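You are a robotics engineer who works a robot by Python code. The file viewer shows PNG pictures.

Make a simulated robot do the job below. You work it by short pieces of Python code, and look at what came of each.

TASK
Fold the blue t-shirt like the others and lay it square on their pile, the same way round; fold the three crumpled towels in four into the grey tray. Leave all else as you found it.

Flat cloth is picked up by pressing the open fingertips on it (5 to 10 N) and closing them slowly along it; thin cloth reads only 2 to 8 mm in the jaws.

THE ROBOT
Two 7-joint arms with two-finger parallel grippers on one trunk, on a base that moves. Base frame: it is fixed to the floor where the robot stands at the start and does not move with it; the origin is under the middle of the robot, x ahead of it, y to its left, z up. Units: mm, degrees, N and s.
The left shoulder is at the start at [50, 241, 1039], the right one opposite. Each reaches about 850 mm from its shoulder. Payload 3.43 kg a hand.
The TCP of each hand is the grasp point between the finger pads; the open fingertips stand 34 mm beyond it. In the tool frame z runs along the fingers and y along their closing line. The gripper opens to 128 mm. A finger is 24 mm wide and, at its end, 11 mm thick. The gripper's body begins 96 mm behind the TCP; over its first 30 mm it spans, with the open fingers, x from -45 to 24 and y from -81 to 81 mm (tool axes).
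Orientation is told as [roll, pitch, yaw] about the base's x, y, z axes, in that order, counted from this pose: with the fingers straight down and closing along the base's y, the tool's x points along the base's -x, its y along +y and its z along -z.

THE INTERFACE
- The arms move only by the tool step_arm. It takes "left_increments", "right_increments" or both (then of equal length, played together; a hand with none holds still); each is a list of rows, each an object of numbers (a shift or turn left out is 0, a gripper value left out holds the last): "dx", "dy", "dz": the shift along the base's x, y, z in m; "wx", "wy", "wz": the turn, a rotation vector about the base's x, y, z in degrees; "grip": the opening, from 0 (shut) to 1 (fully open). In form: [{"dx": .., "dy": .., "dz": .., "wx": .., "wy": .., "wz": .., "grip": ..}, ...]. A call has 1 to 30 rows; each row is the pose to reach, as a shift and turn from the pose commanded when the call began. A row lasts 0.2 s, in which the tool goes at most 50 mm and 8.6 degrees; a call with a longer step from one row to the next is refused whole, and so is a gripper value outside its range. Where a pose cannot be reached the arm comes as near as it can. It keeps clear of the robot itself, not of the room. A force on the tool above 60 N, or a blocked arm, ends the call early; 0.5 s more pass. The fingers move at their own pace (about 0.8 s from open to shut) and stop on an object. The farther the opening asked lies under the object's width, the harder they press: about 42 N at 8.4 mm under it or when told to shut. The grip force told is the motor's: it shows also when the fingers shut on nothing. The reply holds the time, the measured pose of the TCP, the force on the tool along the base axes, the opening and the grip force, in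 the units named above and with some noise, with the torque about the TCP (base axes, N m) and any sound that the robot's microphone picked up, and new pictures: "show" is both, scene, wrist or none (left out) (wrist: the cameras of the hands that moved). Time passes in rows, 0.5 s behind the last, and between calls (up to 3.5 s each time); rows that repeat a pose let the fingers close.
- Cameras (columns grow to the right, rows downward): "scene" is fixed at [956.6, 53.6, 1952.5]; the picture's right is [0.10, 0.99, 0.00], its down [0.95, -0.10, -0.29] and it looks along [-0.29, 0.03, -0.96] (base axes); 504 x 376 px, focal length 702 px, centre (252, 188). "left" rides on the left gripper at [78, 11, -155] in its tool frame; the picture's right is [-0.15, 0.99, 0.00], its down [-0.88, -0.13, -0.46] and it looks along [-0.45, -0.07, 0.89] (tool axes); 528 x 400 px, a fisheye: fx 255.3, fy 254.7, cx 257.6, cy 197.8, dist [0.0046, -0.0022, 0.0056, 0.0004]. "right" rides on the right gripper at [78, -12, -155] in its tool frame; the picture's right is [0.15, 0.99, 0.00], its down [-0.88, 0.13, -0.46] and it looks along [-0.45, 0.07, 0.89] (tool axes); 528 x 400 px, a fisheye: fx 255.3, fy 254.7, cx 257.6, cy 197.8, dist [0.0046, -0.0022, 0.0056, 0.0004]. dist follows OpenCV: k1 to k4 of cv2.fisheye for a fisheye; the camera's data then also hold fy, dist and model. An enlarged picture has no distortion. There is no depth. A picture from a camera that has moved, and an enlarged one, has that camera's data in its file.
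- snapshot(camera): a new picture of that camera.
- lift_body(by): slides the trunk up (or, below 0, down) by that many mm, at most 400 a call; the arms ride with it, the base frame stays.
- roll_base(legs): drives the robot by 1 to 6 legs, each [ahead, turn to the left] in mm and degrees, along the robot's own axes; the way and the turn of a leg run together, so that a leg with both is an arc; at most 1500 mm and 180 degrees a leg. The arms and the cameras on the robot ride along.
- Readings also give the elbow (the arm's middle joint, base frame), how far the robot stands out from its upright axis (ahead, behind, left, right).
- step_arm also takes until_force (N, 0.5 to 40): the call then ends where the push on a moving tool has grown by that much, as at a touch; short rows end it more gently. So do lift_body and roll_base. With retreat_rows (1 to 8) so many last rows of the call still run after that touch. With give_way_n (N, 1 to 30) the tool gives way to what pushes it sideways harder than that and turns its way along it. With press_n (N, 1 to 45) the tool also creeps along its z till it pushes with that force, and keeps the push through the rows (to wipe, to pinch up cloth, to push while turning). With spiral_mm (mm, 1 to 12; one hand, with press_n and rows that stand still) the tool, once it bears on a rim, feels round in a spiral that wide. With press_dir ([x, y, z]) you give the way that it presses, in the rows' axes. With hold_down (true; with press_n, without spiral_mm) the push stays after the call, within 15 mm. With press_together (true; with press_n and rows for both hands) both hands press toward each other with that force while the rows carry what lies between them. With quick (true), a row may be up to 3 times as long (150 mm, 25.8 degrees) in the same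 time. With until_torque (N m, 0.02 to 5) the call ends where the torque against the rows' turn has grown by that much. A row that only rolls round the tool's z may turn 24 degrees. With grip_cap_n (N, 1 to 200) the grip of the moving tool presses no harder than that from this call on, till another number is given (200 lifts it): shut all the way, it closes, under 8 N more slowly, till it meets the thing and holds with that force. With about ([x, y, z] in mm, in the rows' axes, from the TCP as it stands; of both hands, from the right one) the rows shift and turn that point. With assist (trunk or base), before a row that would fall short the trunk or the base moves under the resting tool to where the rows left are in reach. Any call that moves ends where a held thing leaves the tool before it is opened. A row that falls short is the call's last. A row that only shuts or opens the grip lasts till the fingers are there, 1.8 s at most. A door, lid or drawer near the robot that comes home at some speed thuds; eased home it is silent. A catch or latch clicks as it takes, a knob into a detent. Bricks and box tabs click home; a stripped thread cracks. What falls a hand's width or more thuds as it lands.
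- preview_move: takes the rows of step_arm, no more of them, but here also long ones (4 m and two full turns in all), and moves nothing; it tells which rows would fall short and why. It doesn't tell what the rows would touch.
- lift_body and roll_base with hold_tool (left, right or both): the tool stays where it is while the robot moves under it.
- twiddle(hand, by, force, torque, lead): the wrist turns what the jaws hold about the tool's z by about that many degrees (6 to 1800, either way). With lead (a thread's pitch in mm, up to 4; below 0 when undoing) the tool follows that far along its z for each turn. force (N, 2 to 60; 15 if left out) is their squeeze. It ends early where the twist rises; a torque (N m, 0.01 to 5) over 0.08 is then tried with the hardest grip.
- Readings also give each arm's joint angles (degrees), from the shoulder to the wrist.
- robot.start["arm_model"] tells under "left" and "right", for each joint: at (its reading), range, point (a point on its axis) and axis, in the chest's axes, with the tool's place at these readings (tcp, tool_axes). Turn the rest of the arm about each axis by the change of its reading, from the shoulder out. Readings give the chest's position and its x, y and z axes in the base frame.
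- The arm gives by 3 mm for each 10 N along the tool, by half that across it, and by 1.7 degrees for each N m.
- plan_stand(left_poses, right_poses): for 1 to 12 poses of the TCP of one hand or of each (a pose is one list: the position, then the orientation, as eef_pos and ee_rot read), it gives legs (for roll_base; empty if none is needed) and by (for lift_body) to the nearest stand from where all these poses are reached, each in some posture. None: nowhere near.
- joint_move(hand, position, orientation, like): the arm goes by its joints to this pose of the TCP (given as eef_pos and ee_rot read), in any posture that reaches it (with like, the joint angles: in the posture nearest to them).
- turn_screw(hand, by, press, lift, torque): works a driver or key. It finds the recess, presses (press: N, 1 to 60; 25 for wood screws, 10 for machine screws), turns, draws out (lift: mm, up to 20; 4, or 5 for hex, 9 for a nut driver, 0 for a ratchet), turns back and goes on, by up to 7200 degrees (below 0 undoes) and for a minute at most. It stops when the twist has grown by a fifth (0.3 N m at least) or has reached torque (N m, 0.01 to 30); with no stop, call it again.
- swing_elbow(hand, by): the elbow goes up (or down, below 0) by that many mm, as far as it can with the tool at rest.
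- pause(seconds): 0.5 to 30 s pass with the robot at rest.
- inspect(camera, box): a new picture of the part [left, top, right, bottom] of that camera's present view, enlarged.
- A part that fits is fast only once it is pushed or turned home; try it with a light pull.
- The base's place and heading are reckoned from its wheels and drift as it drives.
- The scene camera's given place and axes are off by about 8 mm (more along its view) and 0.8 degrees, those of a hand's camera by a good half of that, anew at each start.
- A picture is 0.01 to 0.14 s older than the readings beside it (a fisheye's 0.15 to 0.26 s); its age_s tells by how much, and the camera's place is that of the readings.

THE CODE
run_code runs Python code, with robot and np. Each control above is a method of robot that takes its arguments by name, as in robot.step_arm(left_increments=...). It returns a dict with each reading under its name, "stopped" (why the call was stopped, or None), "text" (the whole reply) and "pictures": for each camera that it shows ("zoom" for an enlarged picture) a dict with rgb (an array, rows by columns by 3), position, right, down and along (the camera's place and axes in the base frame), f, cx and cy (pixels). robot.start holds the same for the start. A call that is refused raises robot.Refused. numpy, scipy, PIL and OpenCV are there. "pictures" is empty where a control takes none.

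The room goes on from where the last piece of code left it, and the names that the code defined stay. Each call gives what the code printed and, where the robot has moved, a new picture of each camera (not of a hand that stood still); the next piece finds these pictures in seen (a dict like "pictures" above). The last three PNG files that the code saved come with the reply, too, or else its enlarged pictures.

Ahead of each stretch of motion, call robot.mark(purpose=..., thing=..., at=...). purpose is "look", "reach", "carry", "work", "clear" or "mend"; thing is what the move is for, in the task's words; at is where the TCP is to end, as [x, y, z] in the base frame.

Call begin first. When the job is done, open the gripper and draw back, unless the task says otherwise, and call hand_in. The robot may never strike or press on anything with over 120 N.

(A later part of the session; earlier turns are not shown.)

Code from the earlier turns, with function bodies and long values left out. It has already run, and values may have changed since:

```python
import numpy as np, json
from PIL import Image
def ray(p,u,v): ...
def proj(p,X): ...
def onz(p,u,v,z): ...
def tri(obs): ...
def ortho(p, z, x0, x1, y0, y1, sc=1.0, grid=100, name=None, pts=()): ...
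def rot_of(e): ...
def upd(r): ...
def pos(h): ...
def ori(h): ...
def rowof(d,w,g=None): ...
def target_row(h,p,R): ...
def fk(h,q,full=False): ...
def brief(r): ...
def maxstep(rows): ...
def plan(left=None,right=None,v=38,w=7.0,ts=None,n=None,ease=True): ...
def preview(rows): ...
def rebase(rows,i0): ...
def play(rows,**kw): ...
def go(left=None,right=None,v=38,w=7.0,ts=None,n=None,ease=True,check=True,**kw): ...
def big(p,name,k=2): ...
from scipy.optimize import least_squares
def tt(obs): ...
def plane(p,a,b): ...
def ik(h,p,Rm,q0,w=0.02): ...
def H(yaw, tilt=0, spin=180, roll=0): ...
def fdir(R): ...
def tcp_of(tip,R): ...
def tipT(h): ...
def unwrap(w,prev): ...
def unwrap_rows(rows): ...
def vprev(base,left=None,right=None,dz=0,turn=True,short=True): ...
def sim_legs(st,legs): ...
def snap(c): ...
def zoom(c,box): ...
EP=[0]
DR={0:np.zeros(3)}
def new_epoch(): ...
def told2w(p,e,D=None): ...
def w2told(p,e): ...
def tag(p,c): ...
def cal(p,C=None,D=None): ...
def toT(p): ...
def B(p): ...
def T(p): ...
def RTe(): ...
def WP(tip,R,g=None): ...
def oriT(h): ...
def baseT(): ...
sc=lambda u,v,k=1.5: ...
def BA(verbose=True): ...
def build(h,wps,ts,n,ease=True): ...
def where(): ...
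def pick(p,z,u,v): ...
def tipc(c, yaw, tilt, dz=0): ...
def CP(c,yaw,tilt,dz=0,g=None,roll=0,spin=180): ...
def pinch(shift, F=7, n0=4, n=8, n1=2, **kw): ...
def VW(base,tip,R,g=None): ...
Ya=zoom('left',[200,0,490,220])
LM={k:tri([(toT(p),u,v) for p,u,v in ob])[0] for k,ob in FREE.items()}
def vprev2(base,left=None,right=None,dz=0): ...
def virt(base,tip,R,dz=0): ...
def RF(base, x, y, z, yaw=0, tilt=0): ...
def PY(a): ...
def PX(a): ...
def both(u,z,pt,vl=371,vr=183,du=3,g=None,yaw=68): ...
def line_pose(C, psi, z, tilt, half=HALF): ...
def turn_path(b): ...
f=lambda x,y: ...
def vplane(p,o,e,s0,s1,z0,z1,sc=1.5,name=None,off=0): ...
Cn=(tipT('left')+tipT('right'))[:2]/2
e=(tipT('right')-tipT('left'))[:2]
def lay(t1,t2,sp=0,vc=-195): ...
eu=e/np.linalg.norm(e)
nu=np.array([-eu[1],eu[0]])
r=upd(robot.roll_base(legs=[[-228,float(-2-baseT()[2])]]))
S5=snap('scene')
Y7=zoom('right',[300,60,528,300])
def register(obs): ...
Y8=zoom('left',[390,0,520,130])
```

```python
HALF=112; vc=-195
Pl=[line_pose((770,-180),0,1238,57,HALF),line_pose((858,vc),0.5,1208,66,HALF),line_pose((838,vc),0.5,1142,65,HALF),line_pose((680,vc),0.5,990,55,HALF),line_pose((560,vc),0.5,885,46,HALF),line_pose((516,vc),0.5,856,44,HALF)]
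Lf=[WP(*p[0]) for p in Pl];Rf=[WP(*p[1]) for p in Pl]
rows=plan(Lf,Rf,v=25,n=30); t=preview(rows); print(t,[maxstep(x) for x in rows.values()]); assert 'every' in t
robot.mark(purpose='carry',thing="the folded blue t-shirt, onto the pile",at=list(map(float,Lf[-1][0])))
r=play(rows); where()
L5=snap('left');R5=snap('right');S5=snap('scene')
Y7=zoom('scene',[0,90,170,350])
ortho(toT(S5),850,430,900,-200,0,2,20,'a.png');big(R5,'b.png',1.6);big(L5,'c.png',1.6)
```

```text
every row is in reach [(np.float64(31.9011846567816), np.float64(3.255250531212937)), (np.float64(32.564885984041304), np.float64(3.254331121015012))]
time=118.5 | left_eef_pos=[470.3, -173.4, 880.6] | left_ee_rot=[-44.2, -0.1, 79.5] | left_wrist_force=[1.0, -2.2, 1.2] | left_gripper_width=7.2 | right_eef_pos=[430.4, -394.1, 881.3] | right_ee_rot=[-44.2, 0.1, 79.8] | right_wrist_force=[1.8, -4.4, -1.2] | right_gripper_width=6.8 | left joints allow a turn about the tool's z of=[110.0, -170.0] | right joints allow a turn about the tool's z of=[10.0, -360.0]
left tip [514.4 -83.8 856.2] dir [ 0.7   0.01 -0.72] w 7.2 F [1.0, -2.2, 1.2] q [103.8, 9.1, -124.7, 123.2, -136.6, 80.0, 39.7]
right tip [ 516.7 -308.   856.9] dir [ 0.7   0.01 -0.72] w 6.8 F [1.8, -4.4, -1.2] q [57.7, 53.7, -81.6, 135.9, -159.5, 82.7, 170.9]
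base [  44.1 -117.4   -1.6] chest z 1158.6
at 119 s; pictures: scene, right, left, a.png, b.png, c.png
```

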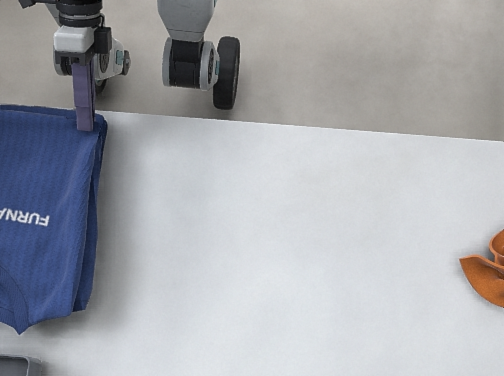

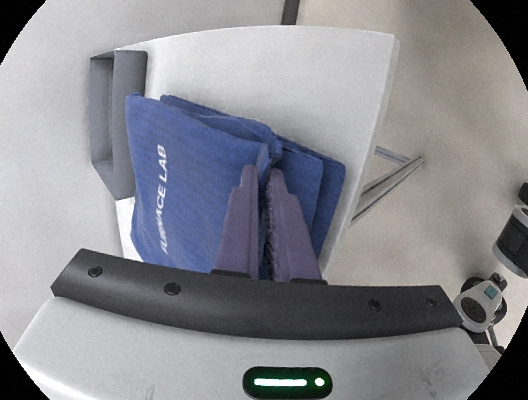

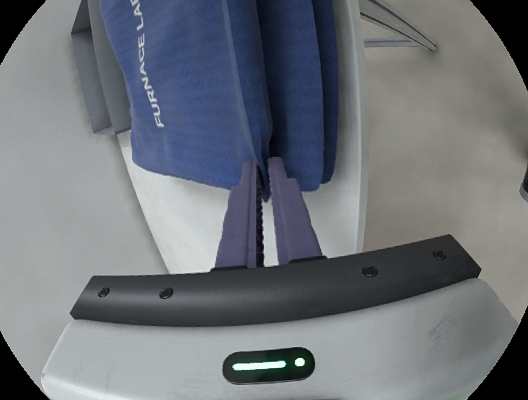

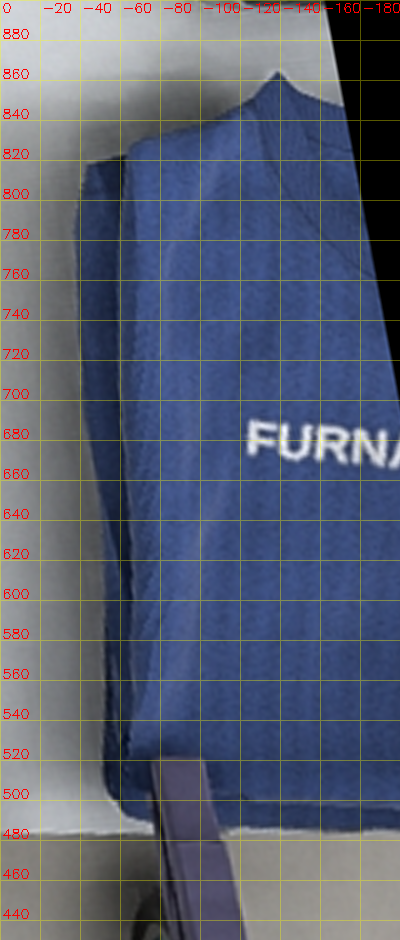

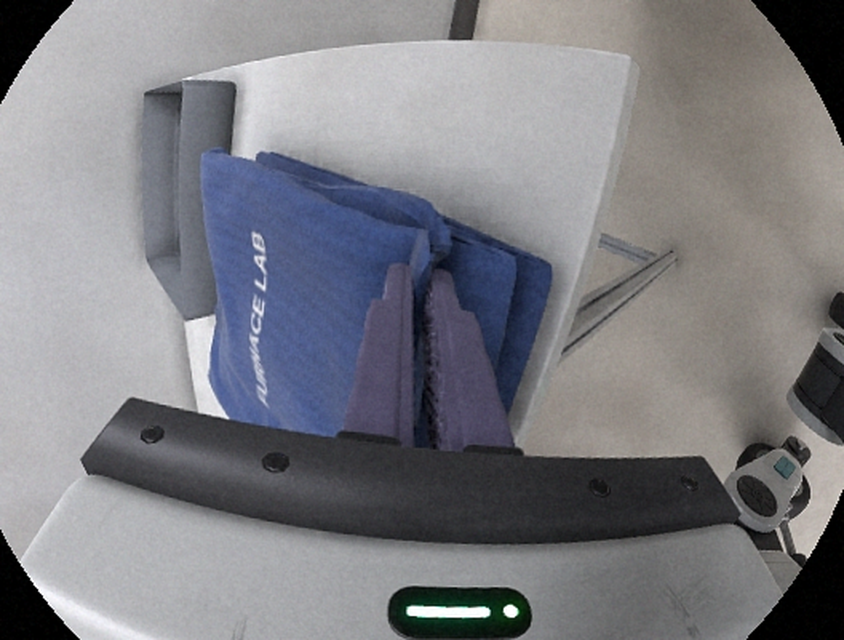

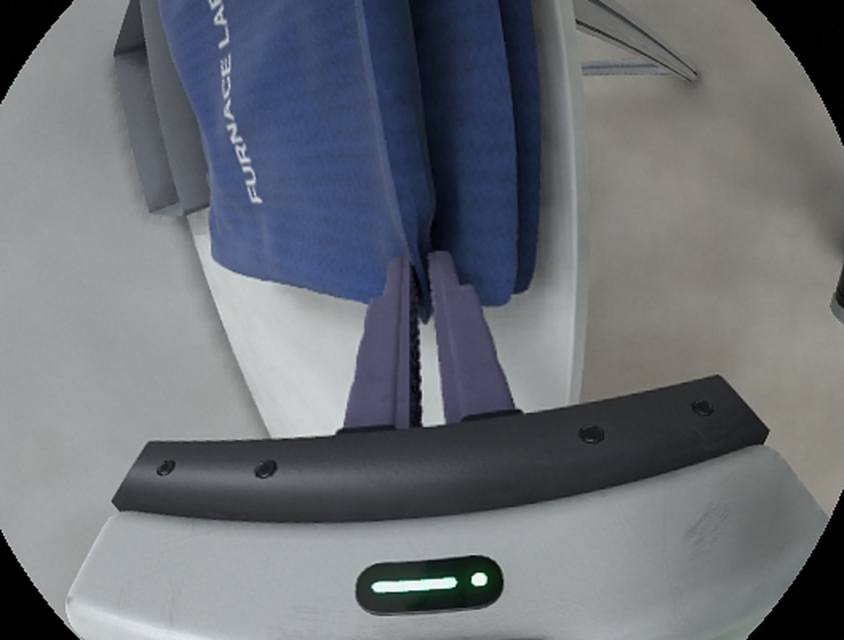

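```python
Pl=[line_pose((495,vc+1),0.8,853,39,HALF+1)]
Lf=[WP(*p[0]) for p in Pl];Rf=[WP(*p[1]) for p in Pl]
Pr=[line_pose((500,vc+1),0.8,859,38,HALF+1),line_pose((462,vc+1),0.8,862,32,HALF+1),line_pose((440,vc+1),0.8,950,15,HALF+10)]
Lr=[WP(*p[0],g) for p,g in zip(Pr,(26,30,40))];Rr=[WP(*p[1],g) for p,g in zip(Pr,(26,30,40))]
t=preview(plan(Lf+Lr,Rf+Rr)); print(t); assert 'every' in t
r=go(Lf,Rf,n=4)
S5=snap('scene'); print('F',onz(toT(S5),49,227,852))
robot.mark(purpose='clear',thing="the folded blue t-shirt on the pile",at=list(map(float,Lr[-1][0])))
r=go(Lr,Rr,ts=np.array([0.36,0.64,1]),n=13); where()
L5=snap('left');R5=snap('right');S5=snap('scene')
Y7=zoom('scene',[0,90,170,350])
ortho(toT(Y7),850,430,900,-260,0,2,20,'a.png');big(R5,'b.png',1.6);big(L5,'c.png',1.6)
```

```text
every row is in reach
time=119.9 | left_eef_pos=[453.2, -166.9, 880.1] | left_ee_rot=[-38.9, -0.1, 79.9] | left_wrist_force=[2.5, -3.2, 1.4] | left_gripper_width=7.2 | right_eef_pos=[413.8, -389.1, 880.6] | right_ee_rot=[-39.3, 0.1, 79.8] | right_wrist_force=[3.8, -4.8, 1.8] | right_gripper_width=7.2 | left joints allow a turn about the tool's z of=[130.0, -180.0] | right joints allow a turn about the tool's z of=[30.0, -360.0]
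F [ 692.23882136 -119.85636578  852.        ]
time=128.0 | left_eef_pos=[411.7, -151.0, 983.2] | left_ee_rot=[-14.8, 0.2, 80.0] | left_wrist_force=[1.8, -0.3, -0.8] | left_gripper_width=38.0 | right_eef_pos=[368.8, -390.9, 981.3] | right_ee_rot=[-14.4, 0.0, 79.9] | right_wrist_force=[1.1, -0.5, -0.2] | right_gripper_width=38.0 | left joints allow a turn about the tool's z of=[180.0, -160.0] | right joints allow a turn about the tool's z of=[10.0, -330.0]
left tip [437.7 -73.  950.3] dir [ 0.26  0.   -0.97] w 38.0 F [1.8, -0.3, -0.8] q [115.8, 22.9, -104.2, 121.0, -86.2, 76.8, 8.7]
right tip [ 440.4 -316.5  948.4] dir [ 0.25  0.   -0.97] w 38.0 F [1.1, -0.5, -0.2] q [76.4, 50.6, -63.5, 130.8, -100.6, 103.7, 162.7]
base [  44.1 -117.4   -1.6] chest z 1158.5
at 128 s; pictures: scene, right, left, a.png, b.png, c.png
```

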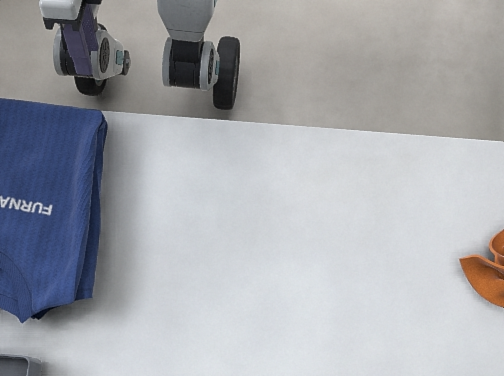

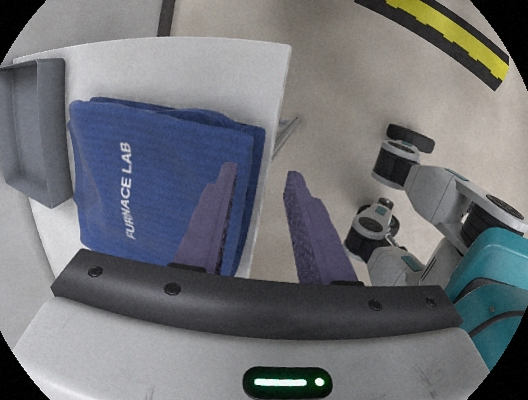

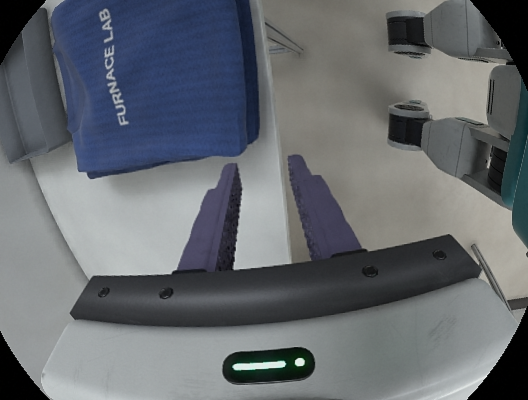

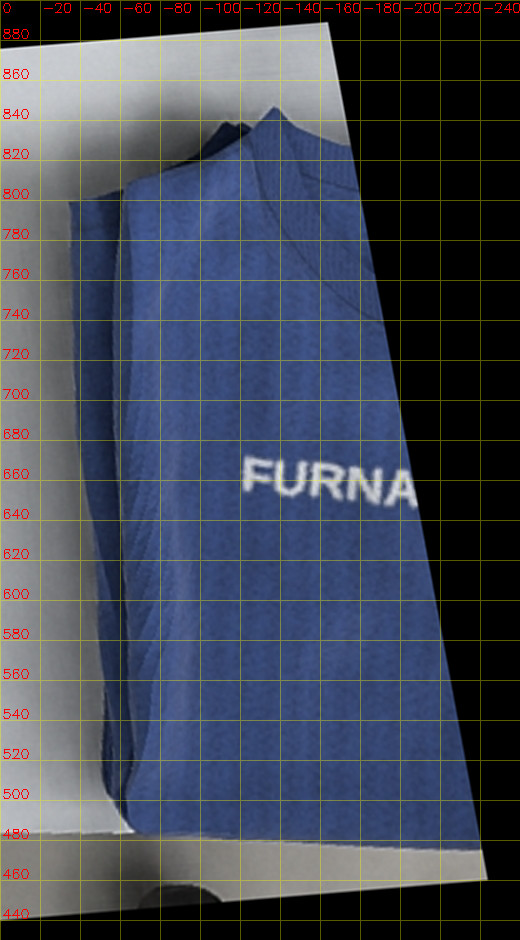

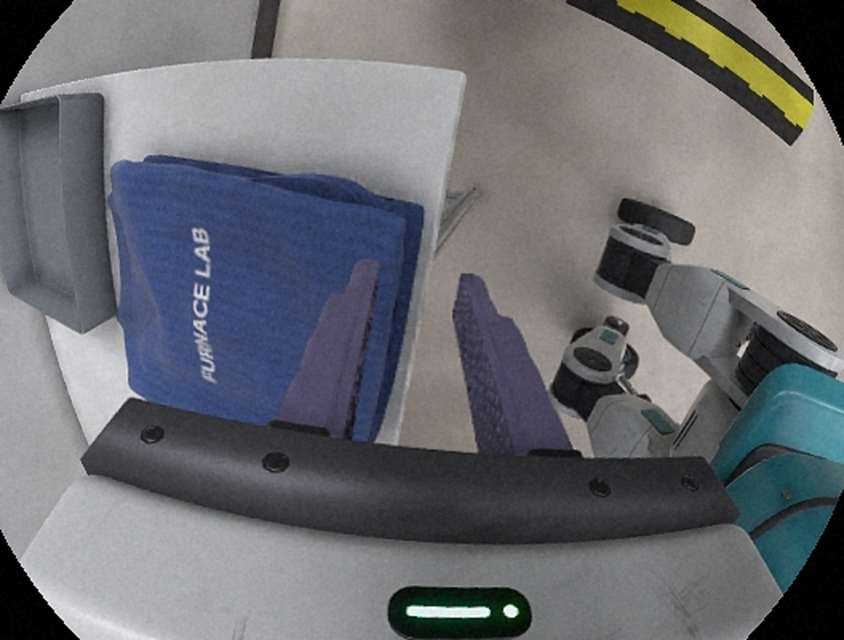

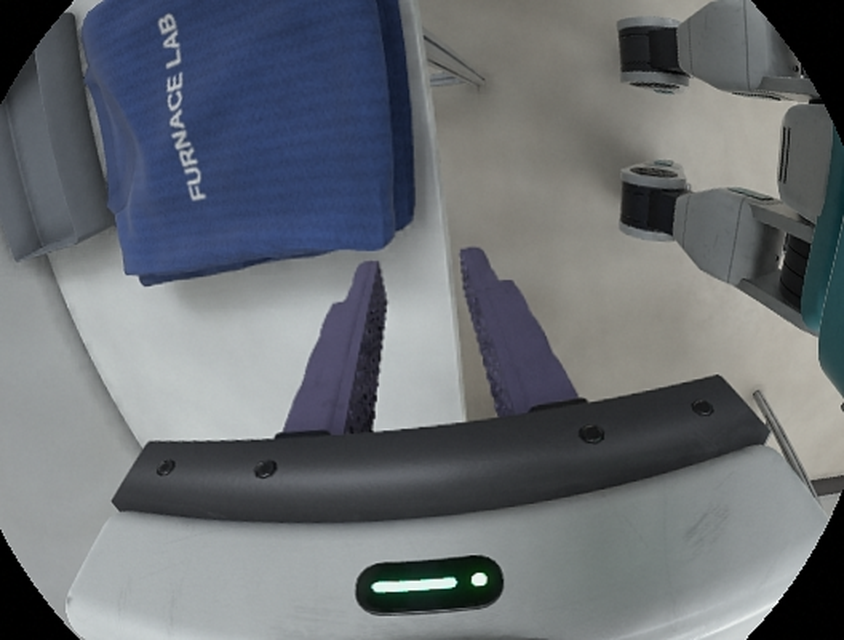

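```python
Y8=zoom('right',[55,80,280,290]);Y9=zoom('left',[40,0,275,190])
pile=[(482,-62),(482,-330),(805,-330),(805,-56),(837,-121),(840,-266)]
ortho(toT(Y8),855,430,900,-400,0,1.8,20,'a.png',pile);ortho(toT(Y9),855,430,900,-400,0,1.8,20,'b.png',pile)
print(tt([(R5,128,239),(L5,121,125),(S5,51,215)]), tt([(R5,124,143),(L5,102,10)]))
```

```text
(array([ 671., -116.,  858.]), [3.8, 2.7, 3.4]) (array([ 653., -289.,  868.]), [1.3, 1.3])
at 128 s; pictures: a.png, b.png
```

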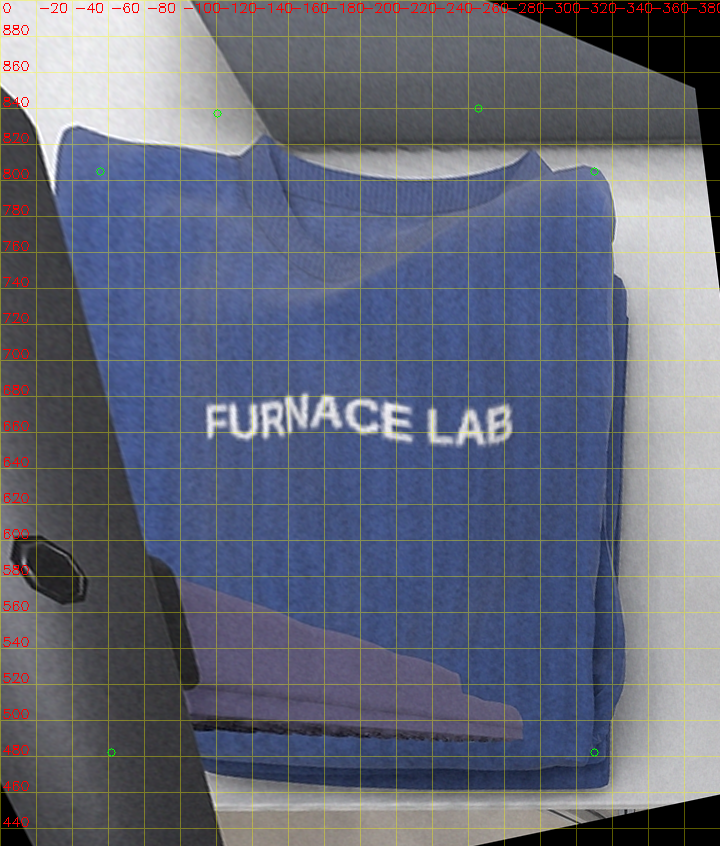

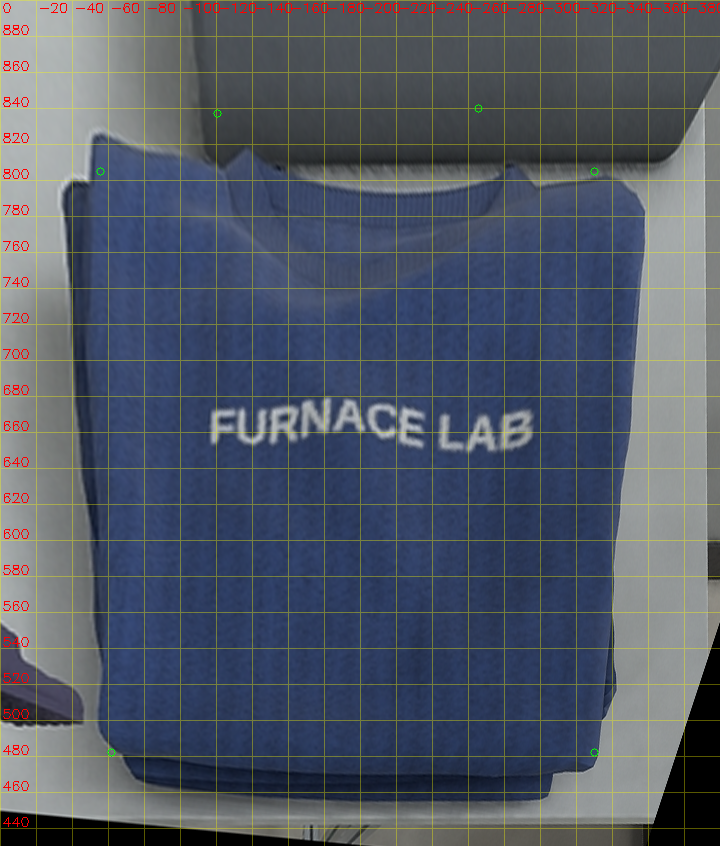

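```python
zs=[zoom('left',[400,200,528,400]),zoom('left',[0,200,140,400]),zoom('right',[330,0,528,150]),zoom('right',[0,0,200,120])]
Image.fromarray(np.vstack([np.hstack([z['rgb'] for z in zs[:2]]),np.hstack([z['rgb'] for z in zs[2:]])])).save('a.png')
```

```text
at 128 s; pictures: a.png
```

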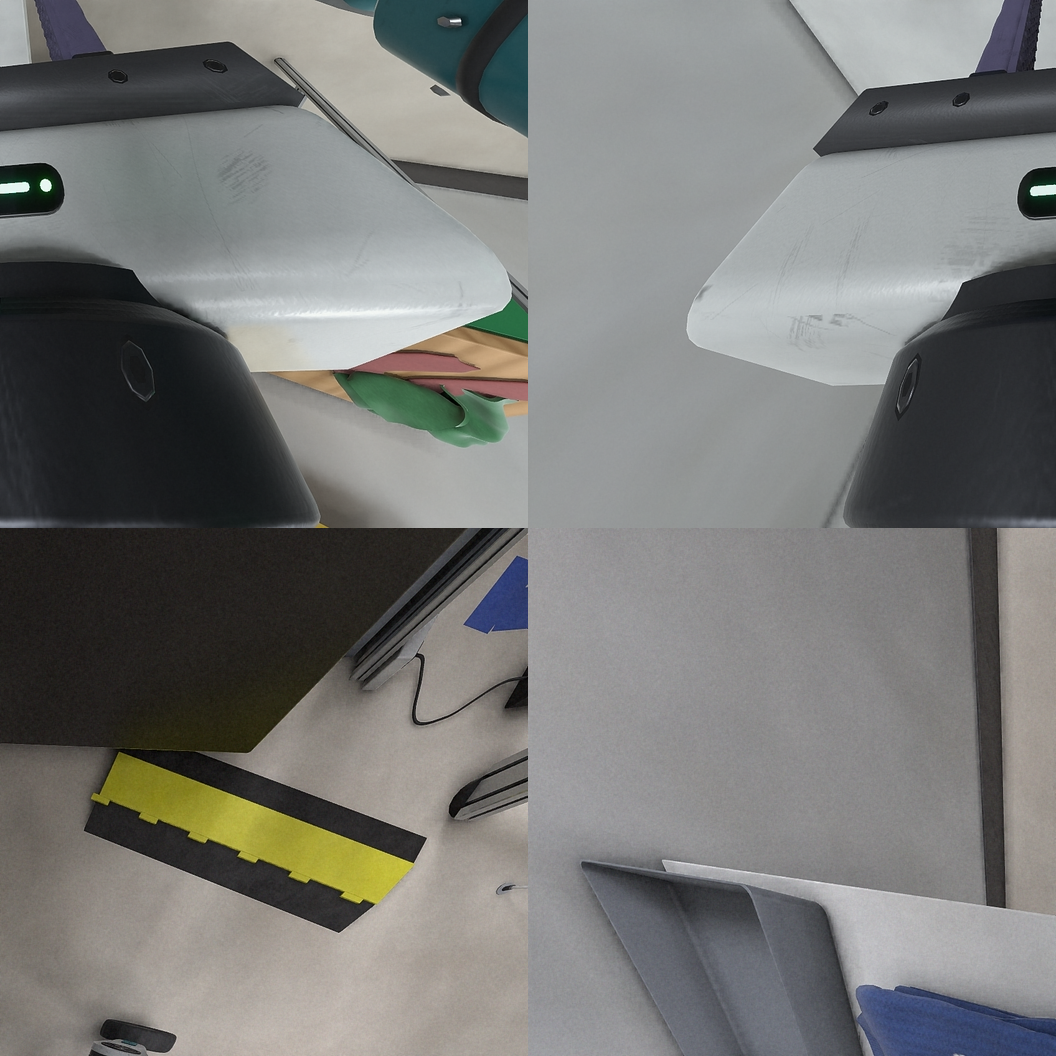

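```python
G0=zs[0]
o,d=ray(toT(G0),430,410); print(o,d)
for z_ in (800,830,850): print(onz(toT(G0),430,410,z_).round(0),onz(toT(G0),340,375,z_).round(0),onz(toT(G0),505,410,z_).round(0))
G1=zoom('left',[470,340,528,400]); 
print(proj(toT(L5),onz(toT(G0),430,410,830)))
ortho(toT(G0),800,-900,500,500,1500,0.6,100,'a.png');
```

```text
[ 384.09678114 -145.68699436 1130.1542152 ] [-0.53366686  0.8237977  -0.19119892]
[-537. 1277.  800.] [-345. 1234.  800.] [-580. 1109.  800.]
[-454. 1148.  830.] [-278. 1109.  830.] [-492.  995.  830.]
[-398. 1061.  850.] [-234. 1025.  850.] [-434.  919.  850.]
[479.39069049 408.83969555]
at 128 s; pictures: a.png
```

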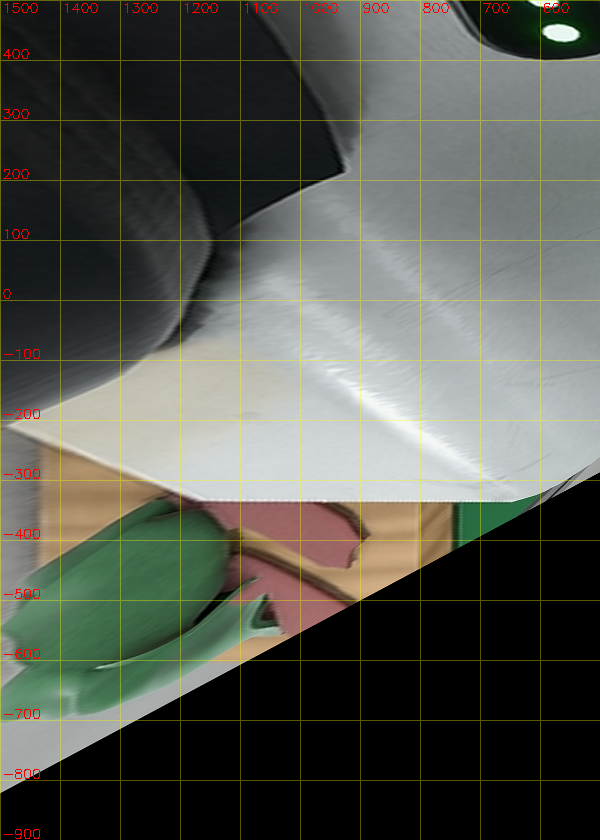

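```python
b=baseT()
def RW(x,y,z,yaw,tilt,g=None): return WP(*RF(baseT(),x,y,z,yaw,tilt),g)
Lw=[RW(460,160,1020,-30,25,40),RW(560,340,1100,38,55,40)]
Rw=[RW(470,-150,990,-40,20,40),RW(560,-10,1030,15,35,40)]
rows=plan(Lw,Rw,v=42,w=7.3); t=preview(rows); print(len(rows['left']),t); assert 'every row' in t
robot.mark(purpose='reach',thing="the crumpled towels",at=list(map(float,B((504,806,1120)))))
r=play(rows)
goal=np.array([235,215,35.])
f=lambda x: sim_legs(baseT(),[[30,x[0]],[x[1],x[2]]])-goal
x=least_squares(f,[70,350,-35]).x; print(x,f(x))
r=upd(robot.roll_base(legs=[[30,float(x[0])]])); brief(r); new_epoch(); where()
L5=snap('left');G1=zoom('left',[0,0,260,200]);big(G1,'a.png',1.6)
```

```text
21 every row is in reach
time=132.6 | left_eef_pos=[619.8, 78.1, 1118.8] | left_ee_rot=[0.1, 54.5, -154.0] | left_wrist_force=[-0.5, -1.2, 0.6] | left_gripper_width=38.0 | right_eef_pos=[550.5, -252.7, 1058.0] | right_ee_rot=[-0.1, 34.7, -177.1] | right_wrist_force=[1.8, -3.0, 0.2] | right_gripper_width=38.0 | left joints allow a turn about the tool's z of=[280.0, -80.0] | right joints allow a turn about the tool's z of=[110.0, -240.0]
[ 89.35547188 370.48777113 -52.78324297] [ 2.55795385e-13 -2.27373675e-13 -1.56319402e-13]
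time=137.0 | left_eef_pos=[-138.2, 488.7, 1118.8] | left_ee_rot=[0.3, 54.8, -64.9] | left_wrist_force=[0.1, 1.9, 0.9] | left_gripper_width=38.0 | right_eef_pos=[191.6, 413.4, 1057.9] | right_ee_rot=[-0.1, 34.7, -88.3] | right_wrist_force=[1.8, 2.3, -1.2] | right_gripper_width=38.0
left tip [-247.5  474.6 1099.2] dir [-0.48  0.66 -0.58] w 38.0 F [0.1, 1.9, 0.9] q [124.9, 48.5, -112.4, 117.5, -121.5, 96.0, 101.5]
right tip [ 102.5  458.9 1029.9] dir [-0.13  0.56 -0.82] w 38.0 F [1.8, 2.3, -1.2] q [103.1, 22.8, -88.3, 101.5, -108.2, 79.2, 66.3]
base [ 66.5 -92.8  87.5] chest z 1158.0
at 137 s; pictures: scene, right, left, a.png
```

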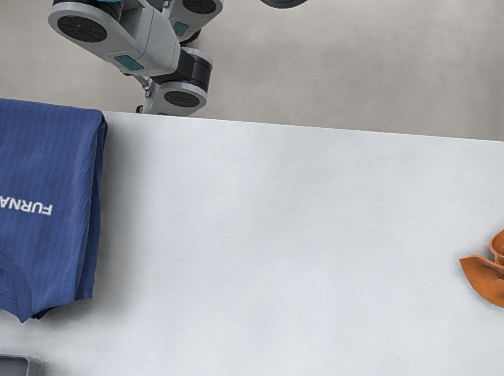

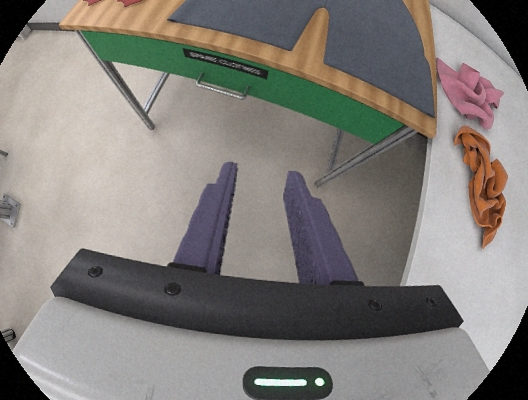

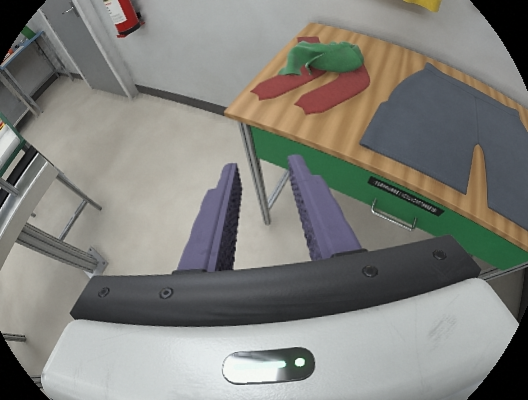

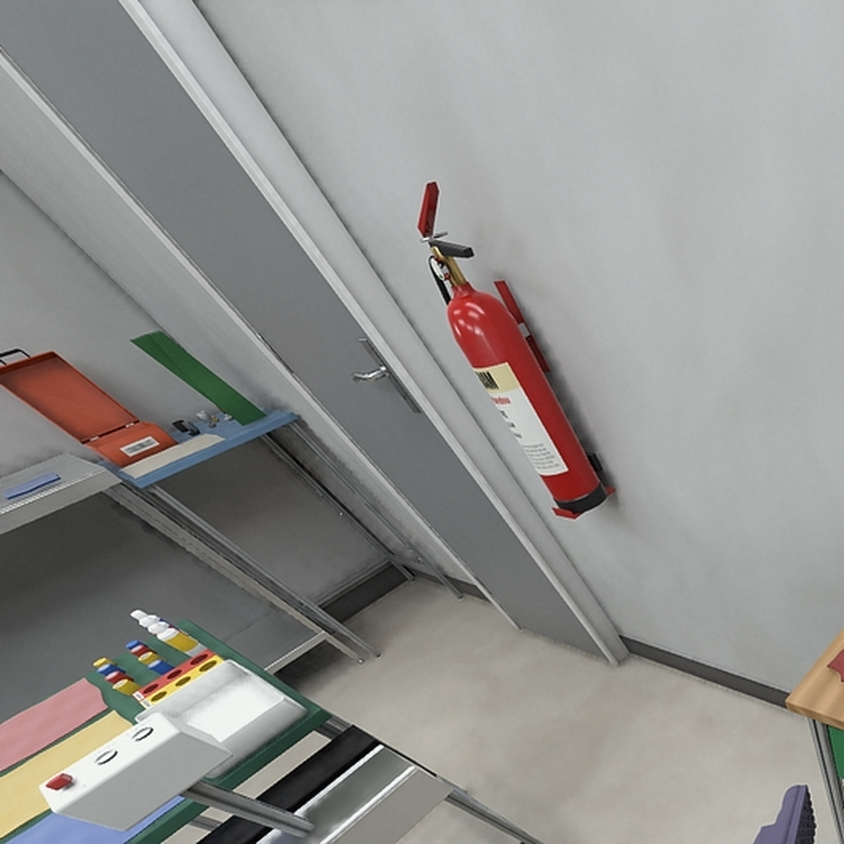

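```python
R5=snap('right')
G2=zoom('left',[265,15,385,115]);G3=zoom('right',[425,45,520,140]);G4=zoom('right',[430,115,528,255])
big(G2,'a.png',1.8);big(G3,'b.png',1.6);big(G4,'c.png',1.6)
```

```text
at 137 s; pictures: a.png, b.png, c.png
```

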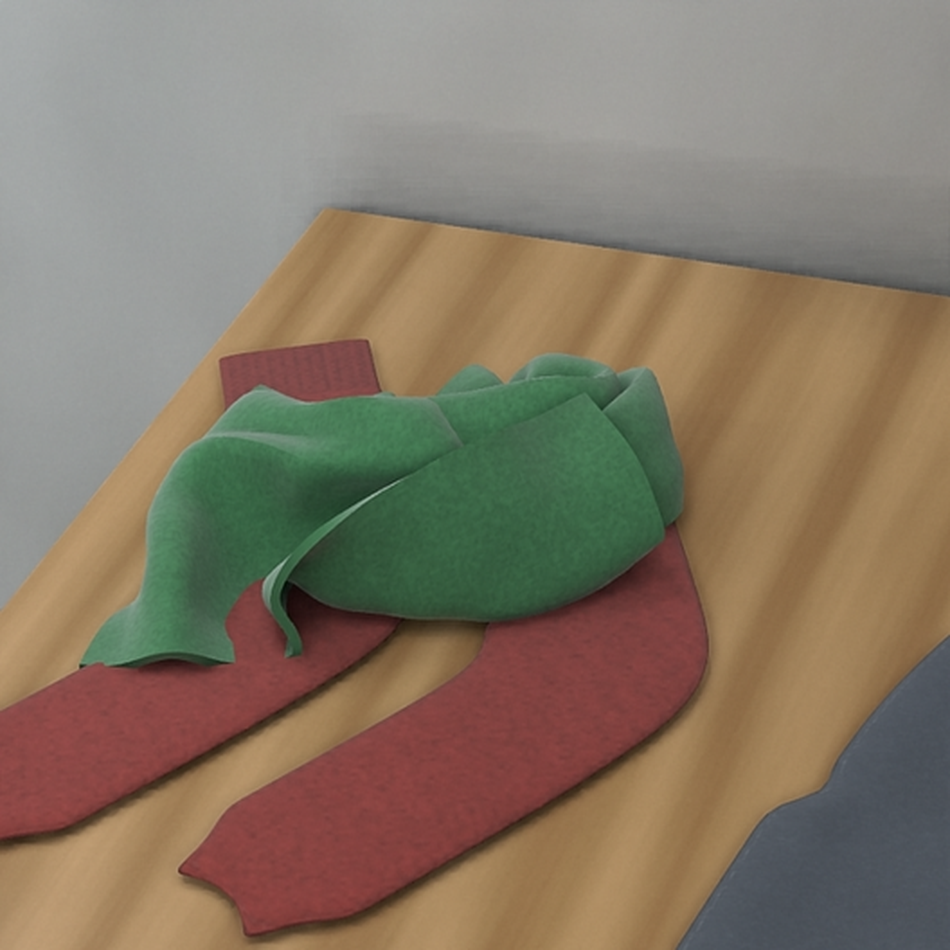

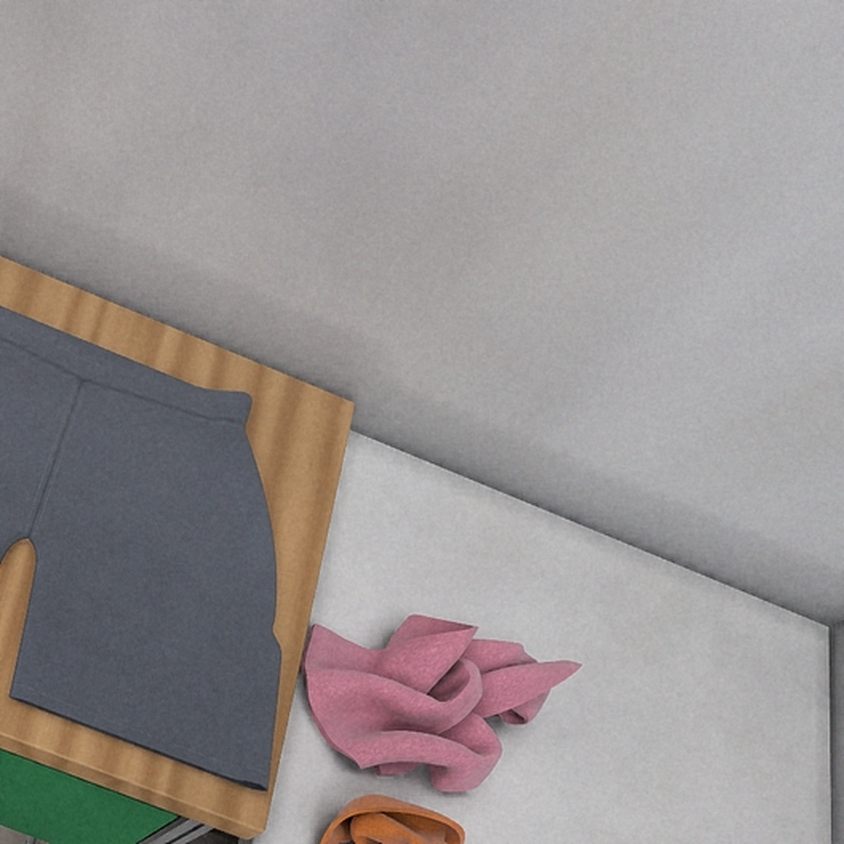

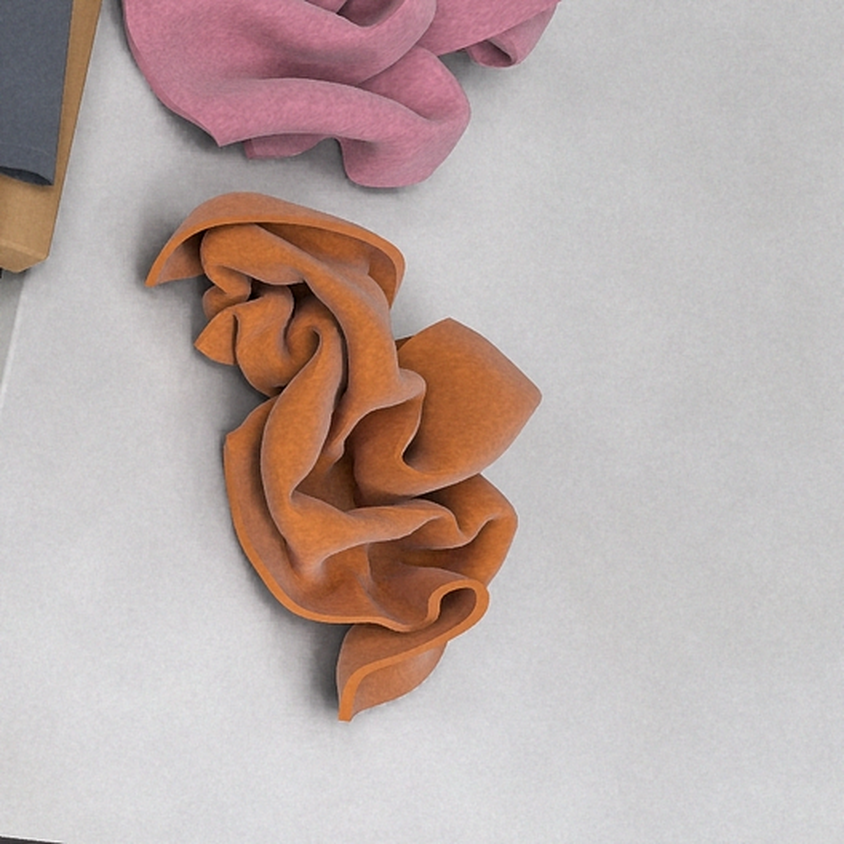

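```python
print('side table corner',onz(toT(L5),225,112,797).round(0),'far corner',onz(toT(L5),311,22,797).round(0),'other corner',onz(toT(R5),436,137,797).round(0))
print('side leg',onz(toT(L5),267,222,0).round(0),onz(toT(R5),152,128,0).round(0),onz(toT(R5),318,184,0).round(0))
print('conveyor feet',onz(toT(L5),104,266,0).round(0),onz(toT(L5),100,208,0).round(0),onz(toT(L5),25,338,0).round(0),onz(toT(R5),18,205,0).round(0),onz(toT(R5),14,333,0).round(0))
for z_ in (750,850,950): print('conveyor corner',z_,onz(toT(L5),58,166,z_).round(0),onz(toT(L5),0,245,z_).round(0))
k=1.8
for nm,uv in dict(cA=(585,395),cB=(295,655),cC=(80,665),cC2=(232,662),bot=(500,620),rt=(668,525),sockL=(222,358),sockToe=(180,870)).items(): print(nm,[onz(toT(G2),*sc(*uv,k),z_).round(0) for z_ in(803,850)])
G5=zoom('left',[0,120,150,350]); big(G5,'b.png',1.4)
ortho(toT(G2),815,-650,-150,750,1350,1.5,50,'a.png');
```

```text
side table corner [-561.  754.  797.] far corner [-572. 1388.  797.] other corner [459. 767. 797.]
side leg [-519.  774.    0.] [-519.  773.    0.] [403. 792.   0.]
conveyor feet [-1243.    31.     0.] [-1576.   301.     0.] [-1569.  -902.     0.] [-1252.    49.     0.] [-1056.  -785.     0.]
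conveyor corner 750 [-1094.   359.   750.] [-1145.   -46.   750.]
conveyor corner 850 [-916.  365.  850.] [-958.   38.  850.]
conveyor corner 950 [-739.  370.  950.] [-770.  122.  950.]
cA [array([-364., 1238.,  803.]), array([-345., 1152.,  850.])]
cB [array([-414.,  998.,  803.]), array([-390.,  936.,  850.])]
cC [array([-506.,  954.,  803.]), array([-473.,  897.,  850.])]
cC2 [array([-440.,  983.,  803.]), array([-413.,  923.,  850.])]
bot [array([-337., 1055.,  803.]), array([-321.,  987.,  850.])]
rt [array([-291., 1148.,  803.]), array([-279., 1071.,  850.])]
sockL [array([-557., 1212.,  803.]), array([-518., 1128.,  850.])]
sockToe [array([-400.,  850.,  803.]), array([-377.,  804.,  850.])]
at 137 s; pictures: b.png, a.png
```

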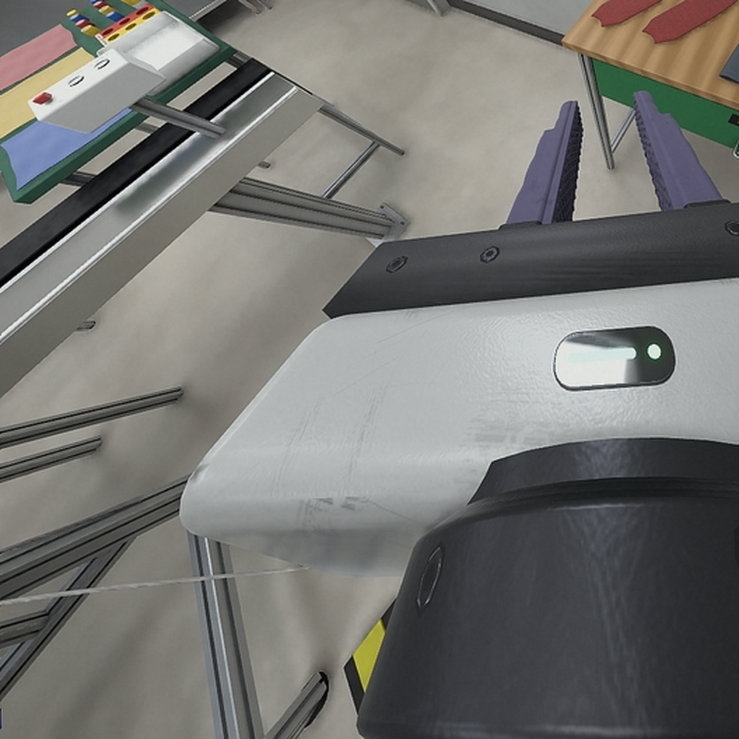

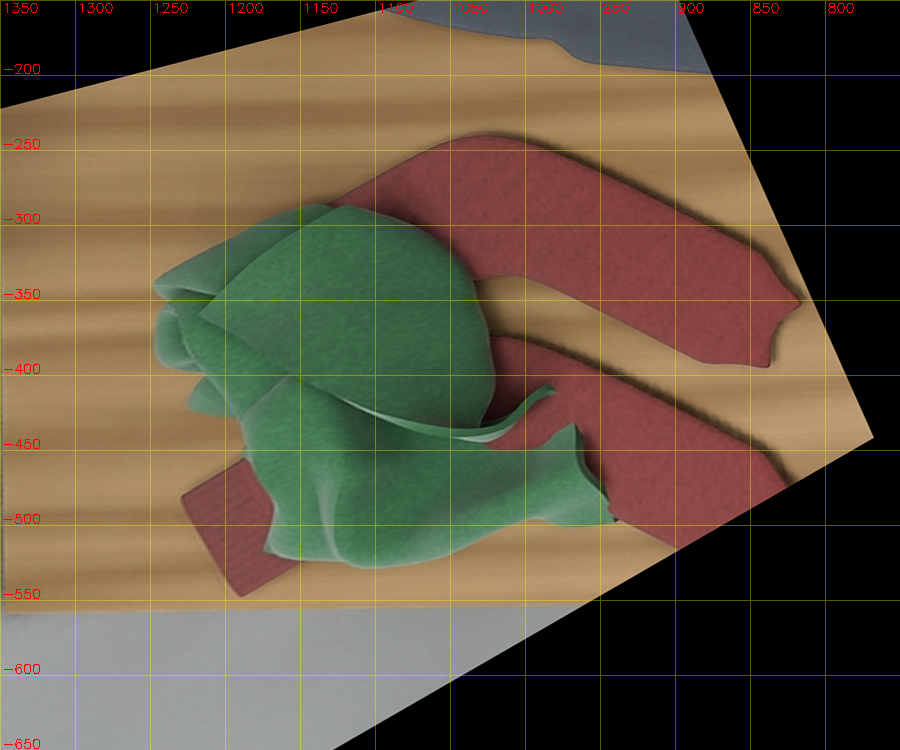

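```python
goal=np.array([-300,515,95.])
f=lambda x: sim_legs(baseT(),[[x[0],x[1]],[x[0],x[2]]])-goal
x=least_squares(f,[370,55,-50]).x; print(x,f(x))
robot.mark(purpose='reach',thing="the crumpled green towel",at=list(map(float,B((-340,1060,1058)))))
r=upd(robot.roll_base(legs=[[float(x[0]),float(x[1])],[float(x[0]),float(x[2])]])); brief(r); new_epoch(); where()
L5=snap('left');R5=snap('right')
G6=zoom('right',[140,60,380,280]);G7=zoom('left',[380,60,528,300])
big(G6,'a.png',1.8);big(G7,'b.png',1.8)
```

```text
[371.68204167  63.37189577 -55.89966686] [-3.41060513e-12 -2.27373675e-12  6.25277607e-13]
time=142.7 | left_eef_pos=[-446.9, 1135.4, 1118.6] | left_ee_rot=[0.2, 54.8, -58.4] | left_wrist_force=[3.1, 1.5, -0.5] | left_gripper_width=38.0 | right_eef_pos=[-110.7, 1097.4, 1058.2] | right_ee_rot=[-0.1, 34.7, -81.8] | right_wrist_force=[1.6, 2.0, -1.9] | right_gripper_width=38.0
left tip [-674.7 1049.8 1099. ] dir [-0.55  0.61 -0.58] w 38.0 F [3.1, 1.5, -0.5] q [124.7, 48.6, -112.2, 117.4, -121.6, 96.1, 101.4]
right tip [-325.  1073.3 1030.2] dir [-0.19  0.54 -0.82] w 38.0 F [1.6, 2.0, -1.9] q [103.1, 22.8, -88.2, 101.6, -108.2, 79.3, 66.3]
base [-298.5  518.9   93.7] chest z 1158.0
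at 143 s; pictures: scene, right, left, a.png, b.png
```

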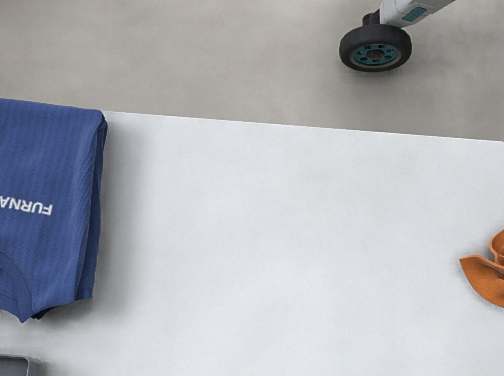

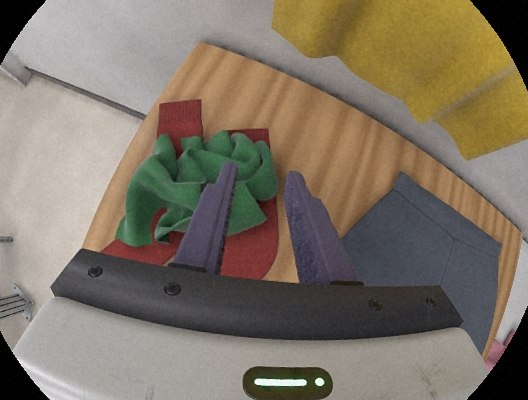

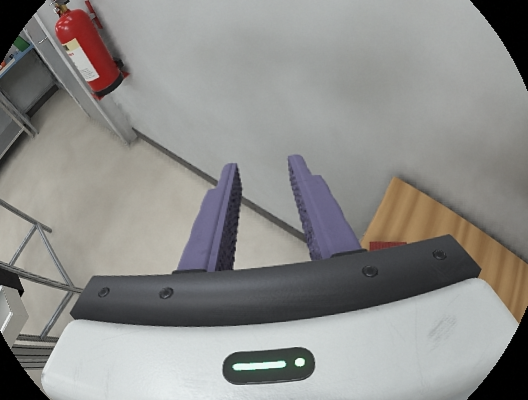

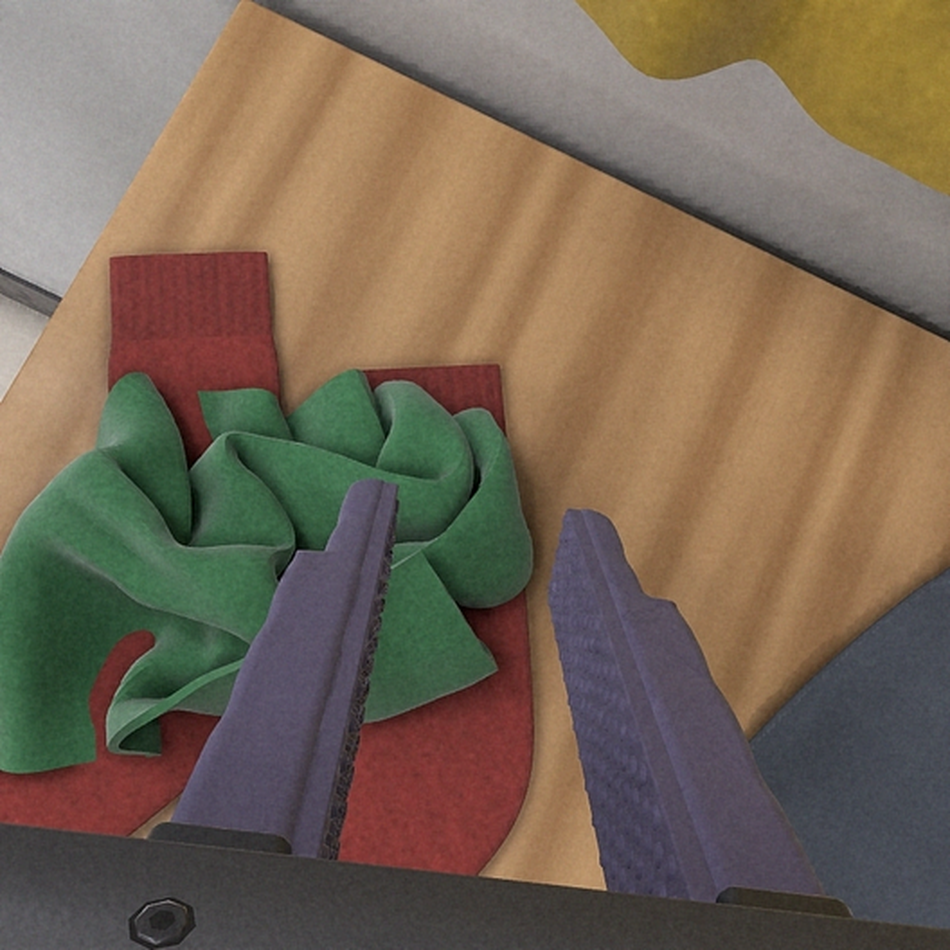

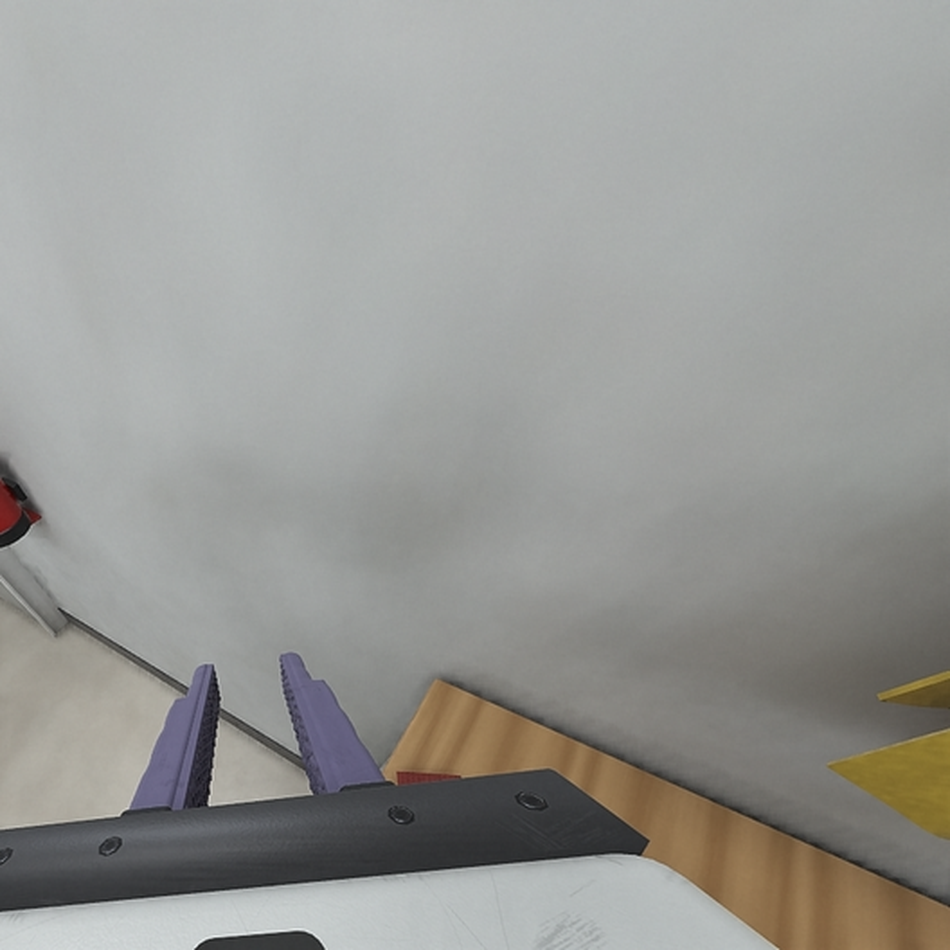

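```python
k=1.8
print(tt([(G6,*sc(243,0,k)),(G7,*sc(438,680,k))]),tt([(G6,*sc(110,257,k)),(G7,*sc(398,772,k))]),tt([(G6,*sc(268,252,k)),(G7,*sc(461,775,k))]))
LM['sFar']=onz(toT(G2),*sc(327,208,k),798);LM['sk1']=onz(toT(G2),*sc(220,357,k),802);LM['sk2']=onz(toT(G2),*sc(368,339,k),802)
print(LM['sFar'],LM['sk1'],LM['sk2'])
register([('sFar',G6,*sc(243,0,k)),('sk1',G6,*sc(110,257,k)),('sk2',G6,*sc(268,252,k)),('sFar',G7,*sc(438,680,k)),('sk1',G7,*sc(398,772,k))])
for nm,a,c in (('cA',(585,395),(427,553)),('cB',(293,655),(160,753)),('rt',(668,525),(497,670)),('cC2',(232,662),(95,762)),('top',(262,386),(135,374))):
    print(nm,tt([(G2,*sc(*a,k)),(G6,*sc(*c,k))]))
G8=zoom('right',[110,120,290,260]);big(G8,'b.png',1.8)
ortho(toT(G8),825,-600,-200,880,1280,2.2,20,'a.png'); where()
```

```text
(array([-562., 1325.,  826.]), [1.0, 1.0]) (array([-547., 1165.,  829.]), [0.9, 0.9]) (array([-483., 1206.,  826.]), [0.4, 0.4])
[-571.60904168 1382.90362691  798.        ] [-559.20775763 1213.8955066   802.        ] [-489.87600263 1254.21420109  802.        ]
drift change [-2.92 34.55 -0.89] res [ 1.8  2.7  2.6  0.3  1.1  0.3 -5.8 -2.5 -6.2 -3.9]
cA (array([-341., 1133.,  860.]), [0.0, 0.0])
cB (array([-416.,  998.,  803.]), [0.5, 0.5])
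rt (array([-286., 1103.,  830.]), [2.0, 2.0])
cC2 (array([-441.,  982.,  804.]), [1.2, 1.2])
top (array([-509., 1157.,  825.]), [0.3, 0.3])
left tip [-675.3 1089.1 1099. ] dir [-0.54  0.61 -0.58] w 38.0 F [3.1, 1.5, -0.5] q [124.7, 48.6, -112.2, 117.4, -121.6, 96.1, 101.4]
right tip [-325.4 1107.2 1030.2] dir [-0.18  0.54 -0.82] w 38.0 F [1.6, 2.0, -1.9] q [103.1, 22.8, -88.2, 101.6, -108.2, 79.3, 66.3]
base [-307.4  552.4   92.8] chest z 1158.0
at 143 s; pictures: b.png, a.png
```

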